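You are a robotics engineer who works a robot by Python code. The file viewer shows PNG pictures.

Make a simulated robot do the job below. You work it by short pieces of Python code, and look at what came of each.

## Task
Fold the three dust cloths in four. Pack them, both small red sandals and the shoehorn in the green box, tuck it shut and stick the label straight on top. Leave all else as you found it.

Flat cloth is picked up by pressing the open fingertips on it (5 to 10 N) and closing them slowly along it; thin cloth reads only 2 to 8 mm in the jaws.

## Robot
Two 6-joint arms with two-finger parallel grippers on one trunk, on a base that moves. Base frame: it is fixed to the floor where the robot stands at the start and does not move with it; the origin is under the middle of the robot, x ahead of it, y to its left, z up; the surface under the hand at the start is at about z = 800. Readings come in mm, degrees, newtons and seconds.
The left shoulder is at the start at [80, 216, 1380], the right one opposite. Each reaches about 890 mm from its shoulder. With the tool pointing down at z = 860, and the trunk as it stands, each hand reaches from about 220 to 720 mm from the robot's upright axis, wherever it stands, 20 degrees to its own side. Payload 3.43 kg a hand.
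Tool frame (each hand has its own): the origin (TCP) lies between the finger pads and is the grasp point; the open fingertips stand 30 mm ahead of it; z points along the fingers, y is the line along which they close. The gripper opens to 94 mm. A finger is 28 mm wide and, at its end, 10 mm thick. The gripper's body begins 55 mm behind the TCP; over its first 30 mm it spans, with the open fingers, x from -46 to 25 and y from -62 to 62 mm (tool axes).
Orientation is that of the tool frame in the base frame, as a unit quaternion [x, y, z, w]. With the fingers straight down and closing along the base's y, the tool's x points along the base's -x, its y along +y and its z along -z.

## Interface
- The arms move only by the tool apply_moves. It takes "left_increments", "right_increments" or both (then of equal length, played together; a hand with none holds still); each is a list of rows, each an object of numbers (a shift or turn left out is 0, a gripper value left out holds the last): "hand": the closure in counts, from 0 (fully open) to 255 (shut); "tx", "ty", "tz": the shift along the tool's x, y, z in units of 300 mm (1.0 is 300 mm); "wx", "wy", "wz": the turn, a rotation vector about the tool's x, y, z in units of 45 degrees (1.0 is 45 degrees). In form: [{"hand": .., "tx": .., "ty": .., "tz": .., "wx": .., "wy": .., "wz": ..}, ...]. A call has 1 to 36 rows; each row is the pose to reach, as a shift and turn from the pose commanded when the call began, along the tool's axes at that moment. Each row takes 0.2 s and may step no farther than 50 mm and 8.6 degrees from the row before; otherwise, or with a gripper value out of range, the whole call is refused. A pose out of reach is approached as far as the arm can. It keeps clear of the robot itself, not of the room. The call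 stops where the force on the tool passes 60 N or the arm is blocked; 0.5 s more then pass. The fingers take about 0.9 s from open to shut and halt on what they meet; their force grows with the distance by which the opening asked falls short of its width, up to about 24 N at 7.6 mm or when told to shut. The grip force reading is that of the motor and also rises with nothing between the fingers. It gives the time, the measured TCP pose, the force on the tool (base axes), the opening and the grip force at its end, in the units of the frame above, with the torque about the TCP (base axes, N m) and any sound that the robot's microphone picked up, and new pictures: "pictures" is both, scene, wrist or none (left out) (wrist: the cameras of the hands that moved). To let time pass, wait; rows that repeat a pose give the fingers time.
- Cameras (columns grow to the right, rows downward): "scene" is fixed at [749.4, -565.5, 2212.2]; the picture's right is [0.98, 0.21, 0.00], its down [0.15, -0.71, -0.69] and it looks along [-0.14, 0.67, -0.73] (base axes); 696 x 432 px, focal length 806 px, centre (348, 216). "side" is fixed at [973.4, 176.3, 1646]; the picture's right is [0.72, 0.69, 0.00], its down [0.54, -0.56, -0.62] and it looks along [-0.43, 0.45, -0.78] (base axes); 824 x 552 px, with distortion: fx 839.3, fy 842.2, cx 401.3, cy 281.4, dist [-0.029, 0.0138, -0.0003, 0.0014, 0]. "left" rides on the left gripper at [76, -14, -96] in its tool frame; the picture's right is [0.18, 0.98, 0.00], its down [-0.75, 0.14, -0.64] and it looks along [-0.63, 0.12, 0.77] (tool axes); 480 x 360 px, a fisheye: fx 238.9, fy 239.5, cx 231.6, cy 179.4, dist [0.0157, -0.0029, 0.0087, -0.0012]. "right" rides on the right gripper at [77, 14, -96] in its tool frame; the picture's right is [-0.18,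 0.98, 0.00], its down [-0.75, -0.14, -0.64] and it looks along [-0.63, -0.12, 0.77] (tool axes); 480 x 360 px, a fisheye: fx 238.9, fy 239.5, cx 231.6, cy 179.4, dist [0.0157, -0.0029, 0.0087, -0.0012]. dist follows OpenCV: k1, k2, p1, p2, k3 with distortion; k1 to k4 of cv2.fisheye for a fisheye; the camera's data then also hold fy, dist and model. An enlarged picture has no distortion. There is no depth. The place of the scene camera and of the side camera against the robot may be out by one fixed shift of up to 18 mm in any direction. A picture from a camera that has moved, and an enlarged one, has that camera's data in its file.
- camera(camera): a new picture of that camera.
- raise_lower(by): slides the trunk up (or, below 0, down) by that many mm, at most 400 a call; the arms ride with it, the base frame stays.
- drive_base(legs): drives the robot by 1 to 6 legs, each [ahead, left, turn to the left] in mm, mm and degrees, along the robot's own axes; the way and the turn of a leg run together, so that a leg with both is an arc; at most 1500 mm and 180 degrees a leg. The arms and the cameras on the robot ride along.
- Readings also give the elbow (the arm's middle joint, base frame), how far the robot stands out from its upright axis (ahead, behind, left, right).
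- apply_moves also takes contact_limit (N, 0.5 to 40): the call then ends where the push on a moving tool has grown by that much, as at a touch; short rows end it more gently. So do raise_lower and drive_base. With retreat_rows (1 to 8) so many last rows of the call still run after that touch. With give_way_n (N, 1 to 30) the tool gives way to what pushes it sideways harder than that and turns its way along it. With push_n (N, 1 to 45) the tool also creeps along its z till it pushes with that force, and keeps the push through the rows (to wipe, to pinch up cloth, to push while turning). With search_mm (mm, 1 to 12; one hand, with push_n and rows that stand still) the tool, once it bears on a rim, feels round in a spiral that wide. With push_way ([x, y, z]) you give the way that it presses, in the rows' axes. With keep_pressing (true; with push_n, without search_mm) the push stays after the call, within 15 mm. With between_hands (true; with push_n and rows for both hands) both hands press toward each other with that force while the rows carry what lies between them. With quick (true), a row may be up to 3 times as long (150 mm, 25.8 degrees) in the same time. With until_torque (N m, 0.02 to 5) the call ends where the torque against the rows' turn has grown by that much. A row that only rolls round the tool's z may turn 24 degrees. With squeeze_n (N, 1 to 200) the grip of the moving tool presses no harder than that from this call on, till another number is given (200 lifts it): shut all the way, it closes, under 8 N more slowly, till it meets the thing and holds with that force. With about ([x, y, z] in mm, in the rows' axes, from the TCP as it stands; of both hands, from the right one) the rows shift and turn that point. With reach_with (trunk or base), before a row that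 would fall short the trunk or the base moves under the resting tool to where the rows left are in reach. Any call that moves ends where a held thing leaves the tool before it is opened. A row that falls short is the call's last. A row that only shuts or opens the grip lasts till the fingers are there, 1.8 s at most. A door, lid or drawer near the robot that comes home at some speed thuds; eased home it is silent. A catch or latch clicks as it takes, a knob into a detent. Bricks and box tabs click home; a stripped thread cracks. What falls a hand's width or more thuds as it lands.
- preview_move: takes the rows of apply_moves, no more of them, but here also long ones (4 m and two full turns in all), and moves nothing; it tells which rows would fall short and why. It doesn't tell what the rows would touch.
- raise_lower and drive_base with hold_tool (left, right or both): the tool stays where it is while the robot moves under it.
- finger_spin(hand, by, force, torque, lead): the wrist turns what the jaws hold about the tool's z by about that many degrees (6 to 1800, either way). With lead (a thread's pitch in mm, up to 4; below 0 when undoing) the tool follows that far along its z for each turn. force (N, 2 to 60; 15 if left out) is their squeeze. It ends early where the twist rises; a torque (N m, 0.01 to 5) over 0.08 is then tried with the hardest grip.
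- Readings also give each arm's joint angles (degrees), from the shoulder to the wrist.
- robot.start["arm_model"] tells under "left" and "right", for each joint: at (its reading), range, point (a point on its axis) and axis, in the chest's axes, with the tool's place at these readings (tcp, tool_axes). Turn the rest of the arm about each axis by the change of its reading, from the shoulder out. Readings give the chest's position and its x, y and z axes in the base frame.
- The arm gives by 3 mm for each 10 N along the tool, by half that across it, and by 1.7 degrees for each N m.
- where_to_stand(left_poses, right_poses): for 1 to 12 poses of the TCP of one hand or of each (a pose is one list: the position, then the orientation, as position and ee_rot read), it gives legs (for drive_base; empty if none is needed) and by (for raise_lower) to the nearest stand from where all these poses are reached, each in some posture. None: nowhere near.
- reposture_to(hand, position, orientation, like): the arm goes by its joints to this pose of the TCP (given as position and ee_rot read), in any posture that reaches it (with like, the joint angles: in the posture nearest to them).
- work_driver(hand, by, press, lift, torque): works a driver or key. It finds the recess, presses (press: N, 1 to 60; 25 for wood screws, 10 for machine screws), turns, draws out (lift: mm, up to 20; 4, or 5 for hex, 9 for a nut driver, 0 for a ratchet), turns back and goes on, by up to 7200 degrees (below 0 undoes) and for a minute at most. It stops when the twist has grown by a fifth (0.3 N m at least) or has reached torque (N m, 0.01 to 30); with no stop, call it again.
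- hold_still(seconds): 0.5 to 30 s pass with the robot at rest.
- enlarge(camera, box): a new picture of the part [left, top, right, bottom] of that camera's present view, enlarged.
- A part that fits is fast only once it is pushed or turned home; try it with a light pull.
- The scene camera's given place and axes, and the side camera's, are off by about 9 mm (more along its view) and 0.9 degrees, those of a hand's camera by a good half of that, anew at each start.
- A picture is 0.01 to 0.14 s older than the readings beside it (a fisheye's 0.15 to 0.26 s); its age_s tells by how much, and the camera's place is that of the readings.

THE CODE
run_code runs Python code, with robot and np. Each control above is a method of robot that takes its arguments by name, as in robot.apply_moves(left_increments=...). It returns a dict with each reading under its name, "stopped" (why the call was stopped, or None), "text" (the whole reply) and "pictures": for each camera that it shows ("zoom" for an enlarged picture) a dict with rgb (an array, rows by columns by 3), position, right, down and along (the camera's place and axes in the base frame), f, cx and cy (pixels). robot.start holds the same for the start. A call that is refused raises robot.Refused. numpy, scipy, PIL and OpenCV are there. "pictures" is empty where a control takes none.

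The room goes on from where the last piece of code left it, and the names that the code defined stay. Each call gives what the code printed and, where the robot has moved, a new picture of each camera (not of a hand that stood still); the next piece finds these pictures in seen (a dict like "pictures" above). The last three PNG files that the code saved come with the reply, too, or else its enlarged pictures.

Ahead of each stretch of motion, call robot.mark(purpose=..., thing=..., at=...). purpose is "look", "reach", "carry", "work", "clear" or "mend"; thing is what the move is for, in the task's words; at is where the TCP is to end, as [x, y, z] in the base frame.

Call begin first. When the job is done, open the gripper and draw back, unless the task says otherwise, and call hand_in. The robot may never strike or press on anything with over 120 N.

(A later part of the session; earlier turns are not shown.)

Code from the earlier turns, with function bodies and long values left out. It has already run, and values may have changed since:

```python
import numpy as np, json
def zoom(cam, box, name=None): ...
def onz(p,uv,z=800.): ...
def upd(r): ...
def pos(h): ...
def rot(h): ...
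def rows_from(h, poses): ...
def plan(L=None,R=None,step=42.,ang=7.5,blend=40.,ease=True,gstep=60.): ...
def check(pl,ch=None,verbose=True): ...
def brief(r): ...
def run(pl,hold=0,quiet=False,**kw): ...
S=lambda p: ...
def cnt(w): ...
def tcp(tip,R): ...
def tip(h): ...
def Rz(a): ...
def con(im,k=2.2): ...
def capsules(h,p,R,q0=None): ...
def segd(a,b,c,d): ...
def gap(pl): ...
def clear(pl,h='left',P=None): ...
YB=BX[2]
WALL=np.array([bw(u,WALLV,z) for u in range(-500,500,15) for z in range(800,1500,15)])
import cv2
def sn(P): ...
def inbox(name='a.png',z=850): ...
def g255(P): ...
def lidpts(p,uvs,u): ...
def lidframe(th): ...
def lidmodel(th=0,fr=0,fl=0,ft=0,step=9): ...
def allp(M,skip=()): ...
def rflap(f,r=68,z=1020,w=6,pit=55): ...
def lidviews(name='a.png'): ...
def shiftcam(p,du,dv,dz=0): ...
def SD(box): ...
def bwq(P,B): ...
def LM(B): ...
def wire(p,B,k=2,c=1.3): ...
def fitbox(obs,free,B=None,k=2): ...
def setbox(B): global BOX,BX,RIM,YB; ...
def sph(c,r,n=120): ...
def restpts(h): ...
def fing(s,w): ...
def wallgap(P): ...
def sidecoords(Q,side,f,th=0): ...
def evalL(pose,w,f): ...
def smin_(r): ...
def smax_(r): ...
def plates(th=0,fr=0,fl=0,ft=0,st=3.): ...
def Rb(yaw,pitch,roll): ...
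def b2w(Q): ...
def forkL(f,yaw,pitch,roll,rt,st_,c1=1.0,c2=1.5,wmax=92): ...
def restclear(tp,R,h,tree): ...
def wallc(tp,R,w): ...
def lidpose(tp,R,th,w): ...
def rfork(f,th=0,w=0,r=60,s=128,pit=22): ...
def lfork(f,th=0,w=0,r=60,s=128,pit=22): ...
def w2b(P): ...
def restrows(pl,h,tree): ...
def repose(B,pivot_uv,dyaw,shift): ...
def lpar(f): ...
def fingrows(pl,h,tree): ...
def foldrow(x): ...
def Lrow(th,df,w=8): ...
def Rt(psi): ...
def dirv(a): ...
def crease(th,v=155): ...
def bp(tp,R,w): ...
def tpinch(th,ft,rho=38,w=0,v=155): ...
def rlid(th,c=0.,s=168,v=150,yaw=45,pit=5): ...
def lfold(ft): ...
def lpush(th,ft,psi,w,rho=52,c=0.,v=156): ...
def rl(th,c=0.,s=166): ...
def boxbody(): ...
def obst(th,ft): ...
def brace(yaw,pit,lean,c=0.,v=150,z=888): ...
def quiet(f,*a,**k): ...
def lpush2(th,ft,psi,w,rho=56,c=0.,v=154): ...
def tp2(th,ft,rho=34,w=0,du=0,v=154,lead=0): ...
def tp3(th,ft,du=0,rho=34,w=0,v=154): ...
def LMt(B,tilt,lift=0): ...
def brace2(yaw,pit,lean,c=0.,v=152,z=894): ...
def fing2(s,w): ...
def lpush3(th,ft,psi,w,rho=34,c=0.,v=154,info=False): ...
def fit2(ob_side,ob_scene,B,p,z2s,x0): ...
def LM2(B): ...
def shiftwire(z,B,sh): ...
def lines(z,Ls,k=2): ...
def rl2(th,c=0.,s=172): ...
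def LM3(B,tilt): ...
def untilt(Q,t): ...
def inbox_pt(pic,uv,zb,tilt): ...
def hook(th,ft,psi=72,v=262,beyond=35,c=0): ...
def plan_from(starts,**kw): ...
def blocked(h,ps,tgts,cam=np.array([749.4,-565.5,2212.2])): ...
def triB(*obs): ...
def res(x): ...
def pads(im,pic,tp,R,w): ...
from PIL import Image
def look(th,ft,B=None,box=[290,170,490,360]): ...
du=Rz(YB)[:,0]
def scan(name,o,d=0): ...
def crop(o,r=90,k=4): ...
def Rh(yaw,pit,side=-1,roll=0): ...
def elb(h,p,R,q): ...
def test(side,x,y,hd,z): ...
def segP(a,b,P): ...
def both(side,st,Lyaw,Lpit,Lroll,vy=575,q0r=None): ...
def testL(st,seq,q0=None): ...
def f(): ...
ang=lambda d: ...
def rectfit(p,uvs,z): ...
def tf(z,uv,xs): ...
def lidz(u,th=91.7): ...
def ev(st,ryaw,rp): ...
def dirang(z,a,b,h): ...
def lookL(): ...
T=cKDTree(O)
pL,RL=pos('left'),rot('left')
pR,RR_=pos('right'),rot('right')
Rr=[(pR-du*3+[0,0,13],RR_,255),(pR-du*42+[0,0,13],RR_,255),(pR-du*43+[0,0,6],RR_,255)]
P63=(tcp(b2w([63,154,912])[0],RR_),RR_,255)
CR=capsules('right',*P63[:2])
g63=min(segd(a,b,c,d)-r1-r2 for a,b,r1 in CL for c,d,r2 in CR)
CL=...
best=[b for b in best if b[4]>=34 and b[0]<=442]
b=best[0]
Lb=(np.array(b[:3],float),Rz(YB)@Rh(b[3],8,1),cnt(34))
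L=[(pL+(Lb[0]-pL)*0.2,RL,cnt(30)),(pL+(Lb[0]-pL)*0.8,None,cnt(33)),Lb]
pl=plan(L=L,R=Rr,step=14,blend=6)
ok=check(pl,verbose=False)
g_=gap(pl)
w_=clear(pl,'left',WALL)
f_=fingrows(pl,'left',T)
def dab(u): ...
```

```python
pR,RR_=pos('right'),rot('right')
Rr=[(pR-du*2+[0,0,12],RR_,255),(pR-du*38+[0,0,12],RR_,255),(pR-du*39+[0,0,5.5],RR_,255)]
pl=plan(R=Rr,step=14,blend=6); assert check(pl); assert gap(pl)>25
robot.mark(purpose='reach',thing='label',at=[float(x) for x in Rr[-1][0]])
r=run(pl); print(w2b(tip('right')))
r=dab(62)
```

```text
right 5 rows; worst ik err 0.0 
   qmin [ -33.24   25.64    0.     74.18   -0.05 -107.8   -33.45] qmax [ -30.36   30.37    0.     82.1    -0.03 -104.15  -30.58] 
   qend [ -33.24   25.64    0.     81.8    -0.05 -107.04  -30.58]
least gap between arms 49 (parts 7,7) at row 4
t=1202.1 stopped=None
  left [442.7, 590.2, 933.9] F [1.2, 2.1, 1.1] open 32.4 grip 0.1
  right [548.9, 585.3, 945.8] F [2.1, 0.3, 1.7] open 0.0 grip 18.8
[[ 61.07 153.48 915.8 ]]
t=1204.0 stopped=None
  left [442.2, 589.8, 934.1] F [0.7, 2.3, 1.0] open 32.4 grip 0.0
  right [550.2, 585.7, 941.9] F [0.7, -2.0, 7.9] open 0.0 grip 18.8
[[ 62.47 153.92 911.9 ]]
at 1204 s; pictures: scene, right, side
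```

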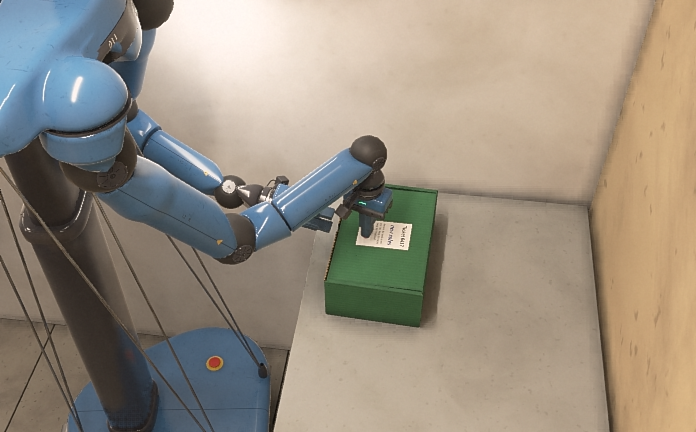

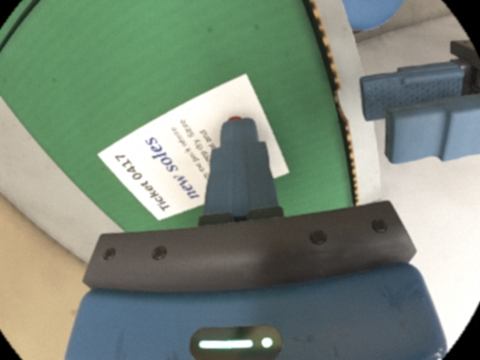

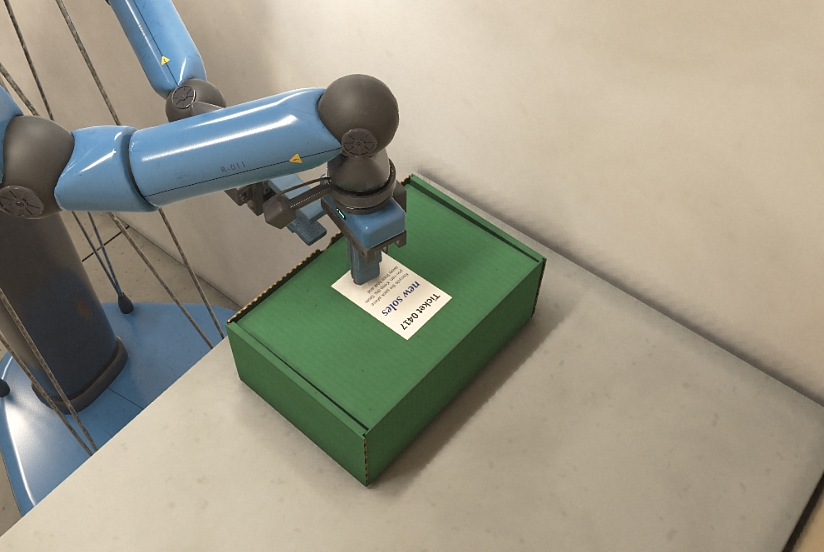

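```python
pL,RL=pos('left'),rot('left'); pR,RR_=pos('right'),rot('right')
L=[(pL+[-2,0,3],RL,cnt(34)),(pL+[-12,5,45],RL,cnt(60)),(np.array([415,600,1050.]),Rz(YB)@Rh(-10,14,1),0)]
Rr=[(pR+[0,0,28],RR_,255),bp(np.array([70,40,975.]),Rb(55,16,0),50),bp(np.array([20,-130,1010.]),Rb(35,30,0),94)]
pl=plan(L=L,R=Rr,step=36,blend=18); ok=check(pl); g_=gap(pl); w_=clear(pl,'left',WALL)
fl_,fr_=fingrows(pl,'left',T),fingrows(pl,'right',T); print(fl_,fr_)
tx=robot.preview_move(left_increments=rows_from('left',pl['left']),right_increments=rows_from('right',pl['right']))['text'][:300]; print(tx)
assert ok and g_>25 and w_>35 and fl_.min()>10 and fr_.min()>5 and tx.startswith('every')
robot.mark(purpose='clear',thing='green box and label',at=[float(x) for x in Rr[-1][0]])
r=run(pl)
zs=SD([190,150,580,510]); Image.fromarray(cv2.resize(con(zs['rgb'],1.1),None,fx=2,fy=2,interpolation=cv2.INTER_CUBIC)).save('b.png')
zc_=S(zoom('scene',[300,170,460,340])); Image.fromarray(cv2.resize(con(zc_['rgb'],1.1),None,fx=2,fy=2,interpolation=cv2.INTER_CUBIC)).save('c.png')
```

```text
left 11 rows; worst ik err 0.0 
   qmin [ -30.25  -39.75    0.    107.5  -111.79  -20.38  -97.26] qmax [-18.89 -31.43   0.   135.94   7.12 -10.77  24.68] 
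   qend [-18.89 -39.75   0.   135.94   7.12 -20.38 -97.26]
right 11 rows; worst ik err 0.0 
   qmin [ -33.18  -13.45    0.     82.88   -0.06 -111.06  -30.64] qmax [  10.25   26.08    0.    142.26   16.54 -102.7   -21.39] 
   qend [  10.25  -13.45    0.    142.26   16.54 -102.7   -26.39]
least gap between arms 52 (parts 7,7) at row 0
left arm to obstacle: 64 (part 0, row 2)
[18. 22. 26. 32. 39. 48. 57. 67. 77. 87. 92.] [ 13.  30.  38.  47.  55.  61.  68.  79.  96. 117. 128.]
every row is in reach
t=1206.7 stopped=None
  left [415.6, 600.3, 1050.1] F [1.5, 0.9, 1.0] open 91.5 grip 0.1
  right [502.0, 292.8, 1033.5] F [-0.2, 0.3, -0.4] open 93.9 grip 0.2
at 1207 s; pictures: scene, right, left, side, b.png, c.png
```

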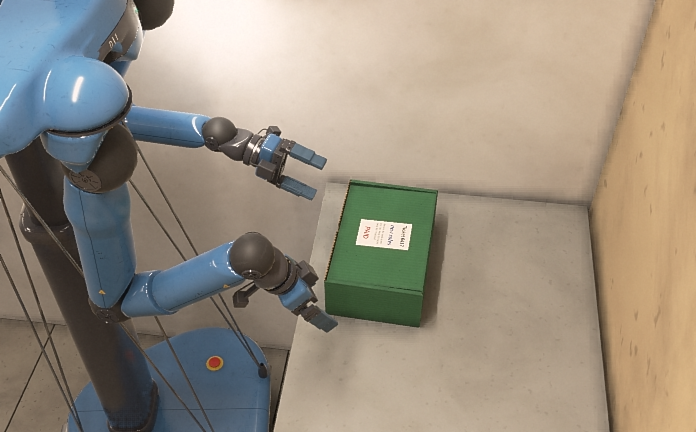

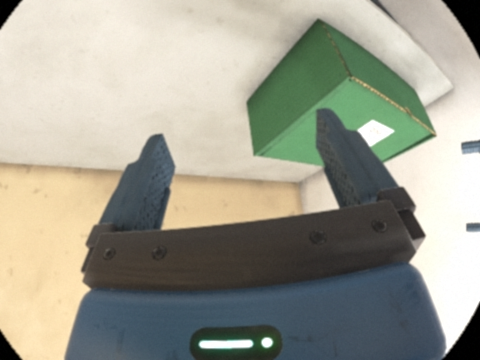

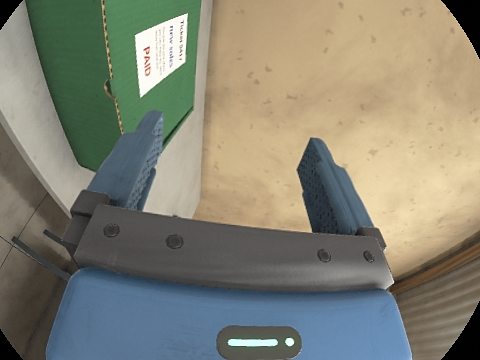

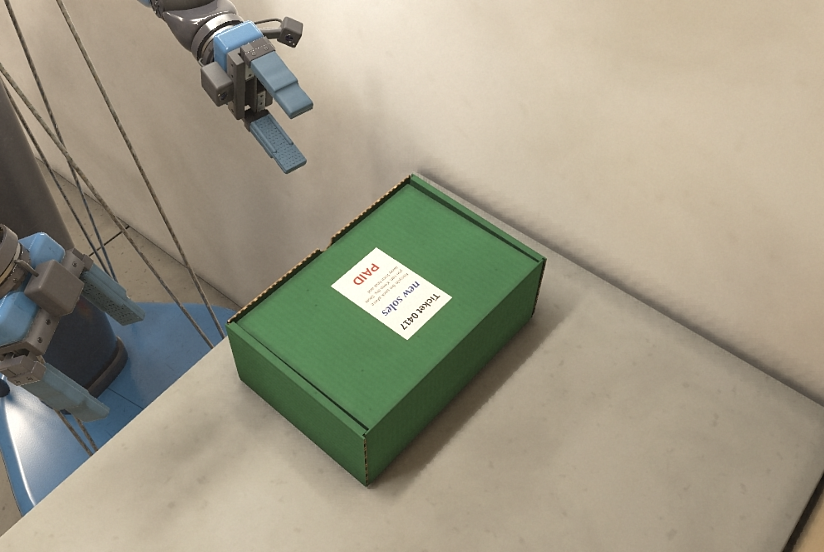

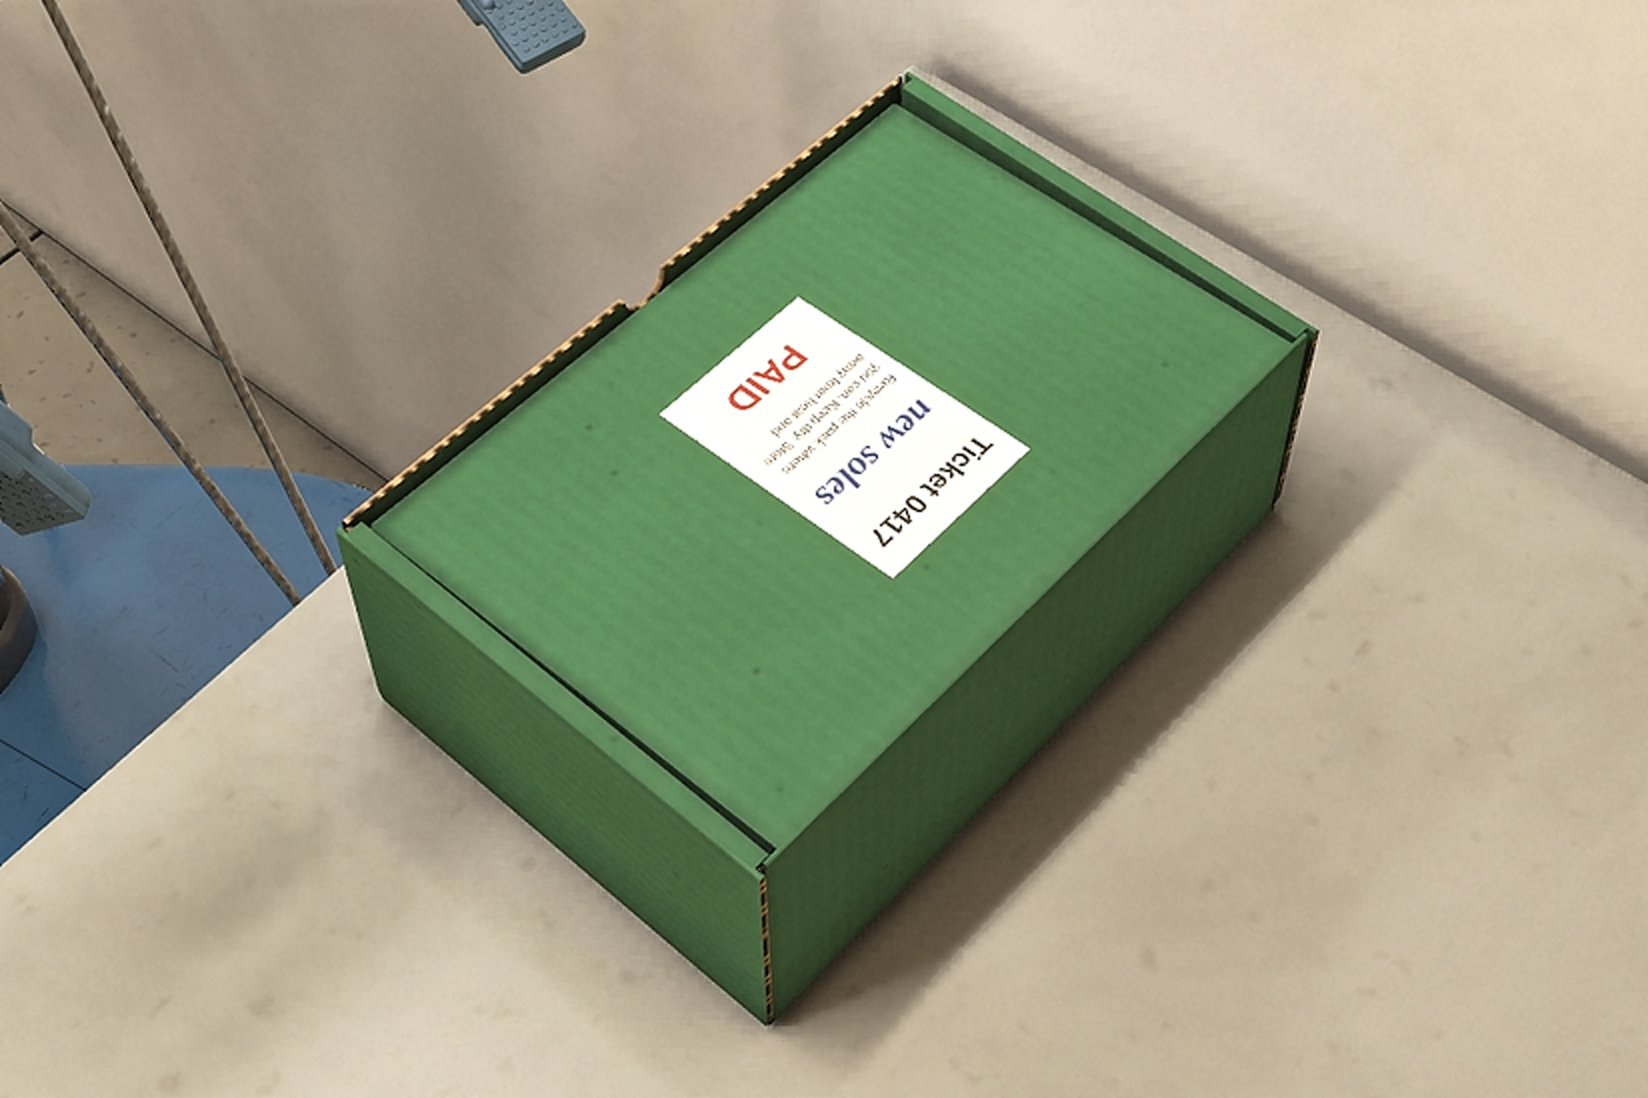

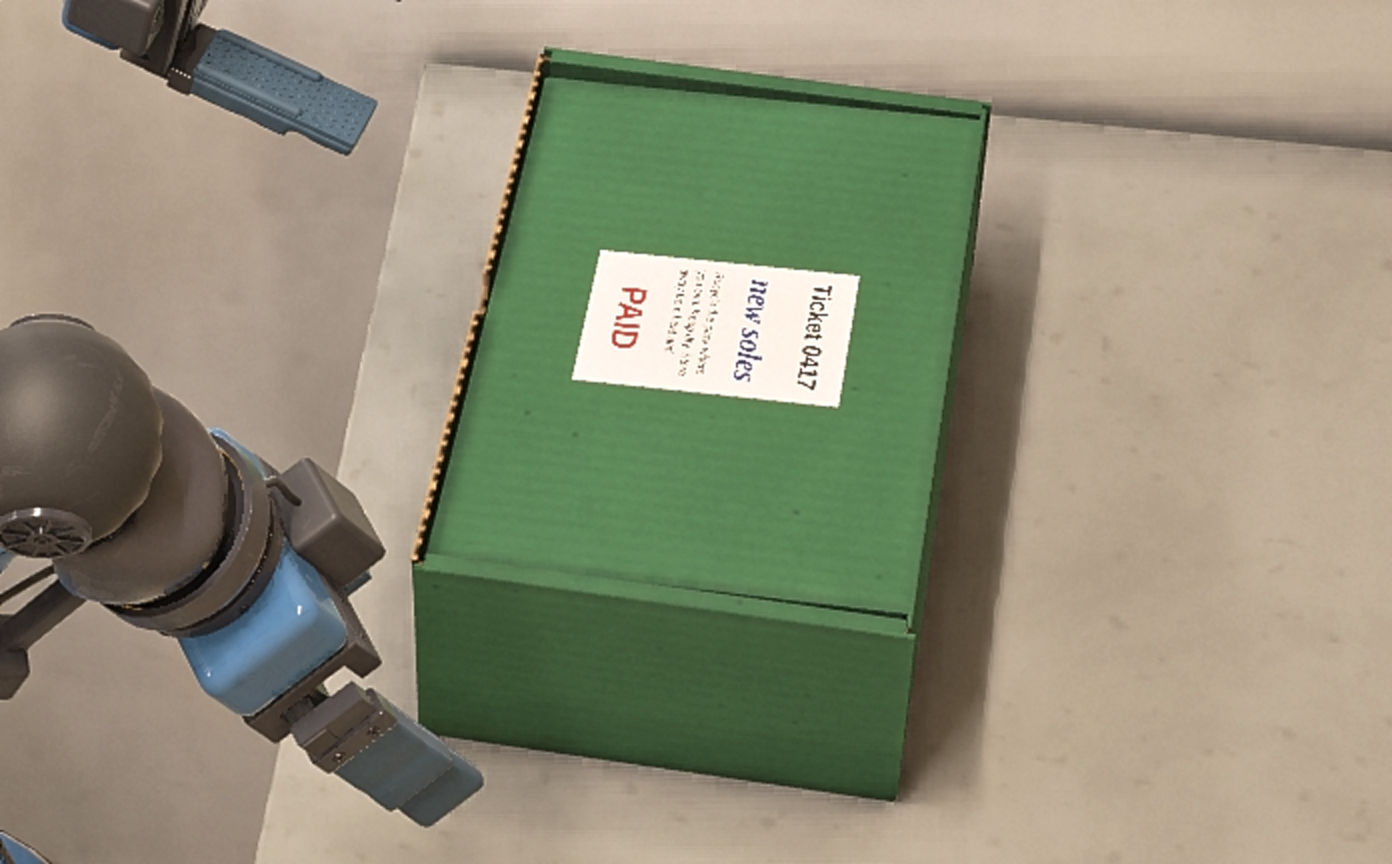

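```python
print('label right edge',*dirang(zs,(660,413),(893,578),913.5)); print('label left edge',*dirang(zs,(798,297),(1030,450),913.5))
print('label near',*dirang(zs,(660,413),(798,297),911)); print('label far',*dirang(zs,(893,578),(1030,450),915.5))
print('box right wall',*dirang(zs,(337,530),(764,879),913)); print('box back',*dirang(zs,(764,879),(1319,331),913))
c=(onz(zs,np.array([337,530])/2,913)+onz(zs,np.array([1319,331])/2,913))/2; print('centre',c.round(1),'off first place',np.hypot(c[0]-589.6,c[1]-588.4).round(1))
a0=zoom('side',[190,150,580,510])['rgb'].astype(float)
r=upd(robot.hold_still(seconds=6)); brief(r)
a1=zoom('side',[190,150,580,510])['rgb'].astype(float)
d=np.abs(cv2.GaussianBlur(a1-a0,(0,0),1)).max(2); print('largest change on the box',d[40:530,160:680].max().round(1))
Image.fromarray(a1.astype(np.uint8)).save('a.png')
```

```text
label right edge 2.47 [ 46.1 112.6 913.5] [157.5 114.9 913.5]
label left edge 2.67 [ 45.6 187.5 913.5] [157.3 190.2 913.5]
label near 91.7 [ 44.7 113.9 911. ] [ 44.1 189.1 911. ]
label far 91.46 [158.4 113.9 915.5] [158.2 189.  915.5]
box right wall 1.52 [ -1.6  -0.7 913. ] [203.6   0.2 913. ]
box back 91.58 [203.6   0.2 913. ] [202.  307.1 913. ]
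centre [588.1 586.  913. ] off first place 2.8
t=1212.7 stopped=None
  left [415.8, 600.2, 1050.0] F [0.4, 1.4, 0.4] open 91.5 grip 0.0
  right [502.2, 293.0, 1033.2] F [0.4, 0.5, -0.3] open 93.9 grip 0.0
largest change on the box 7.7
at 1213 s; pictures: scene, side, a.png
```

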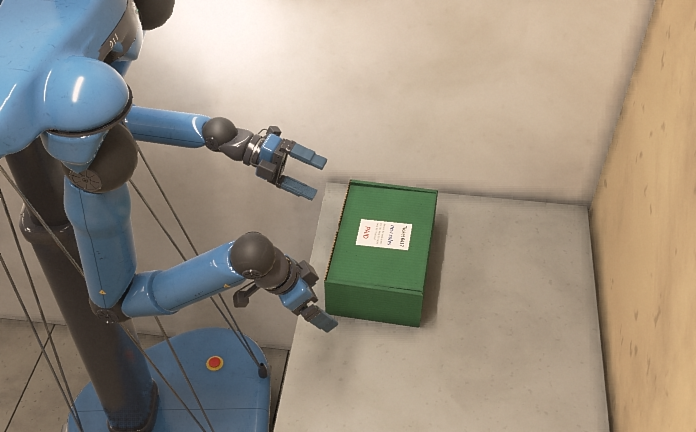

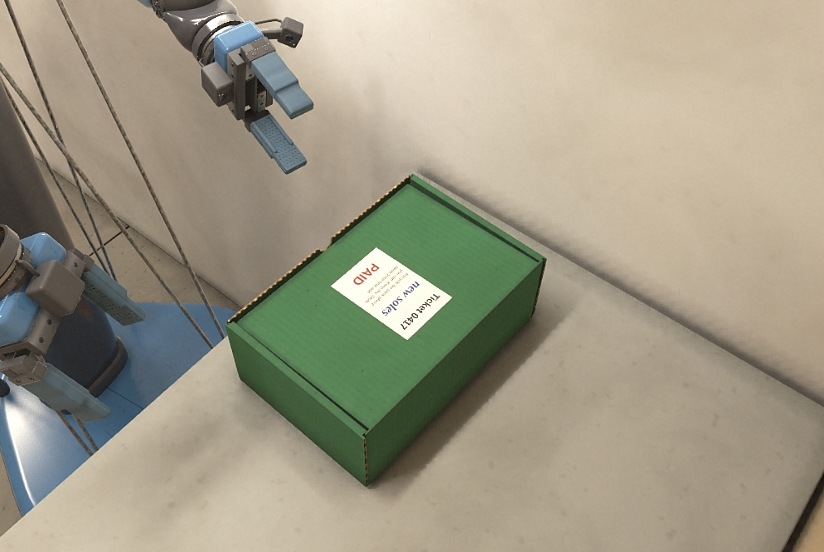

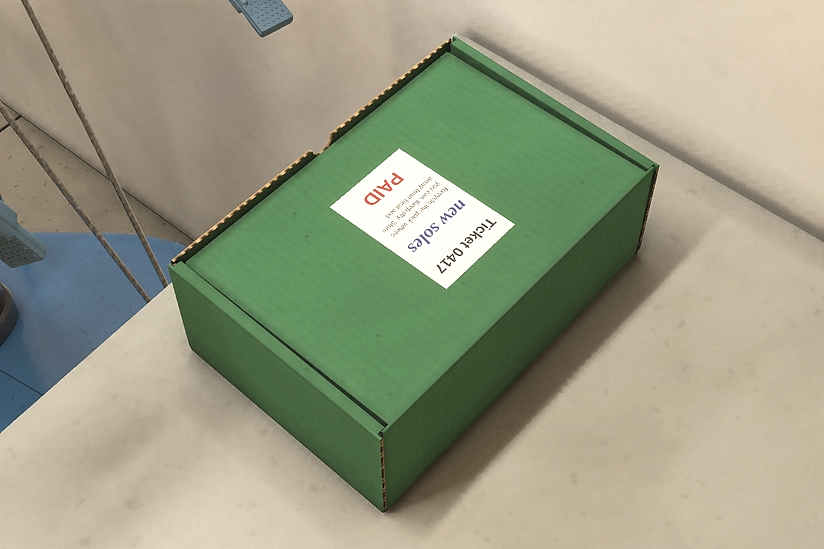

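Request:
hand_in()

```text
Handed in.
```

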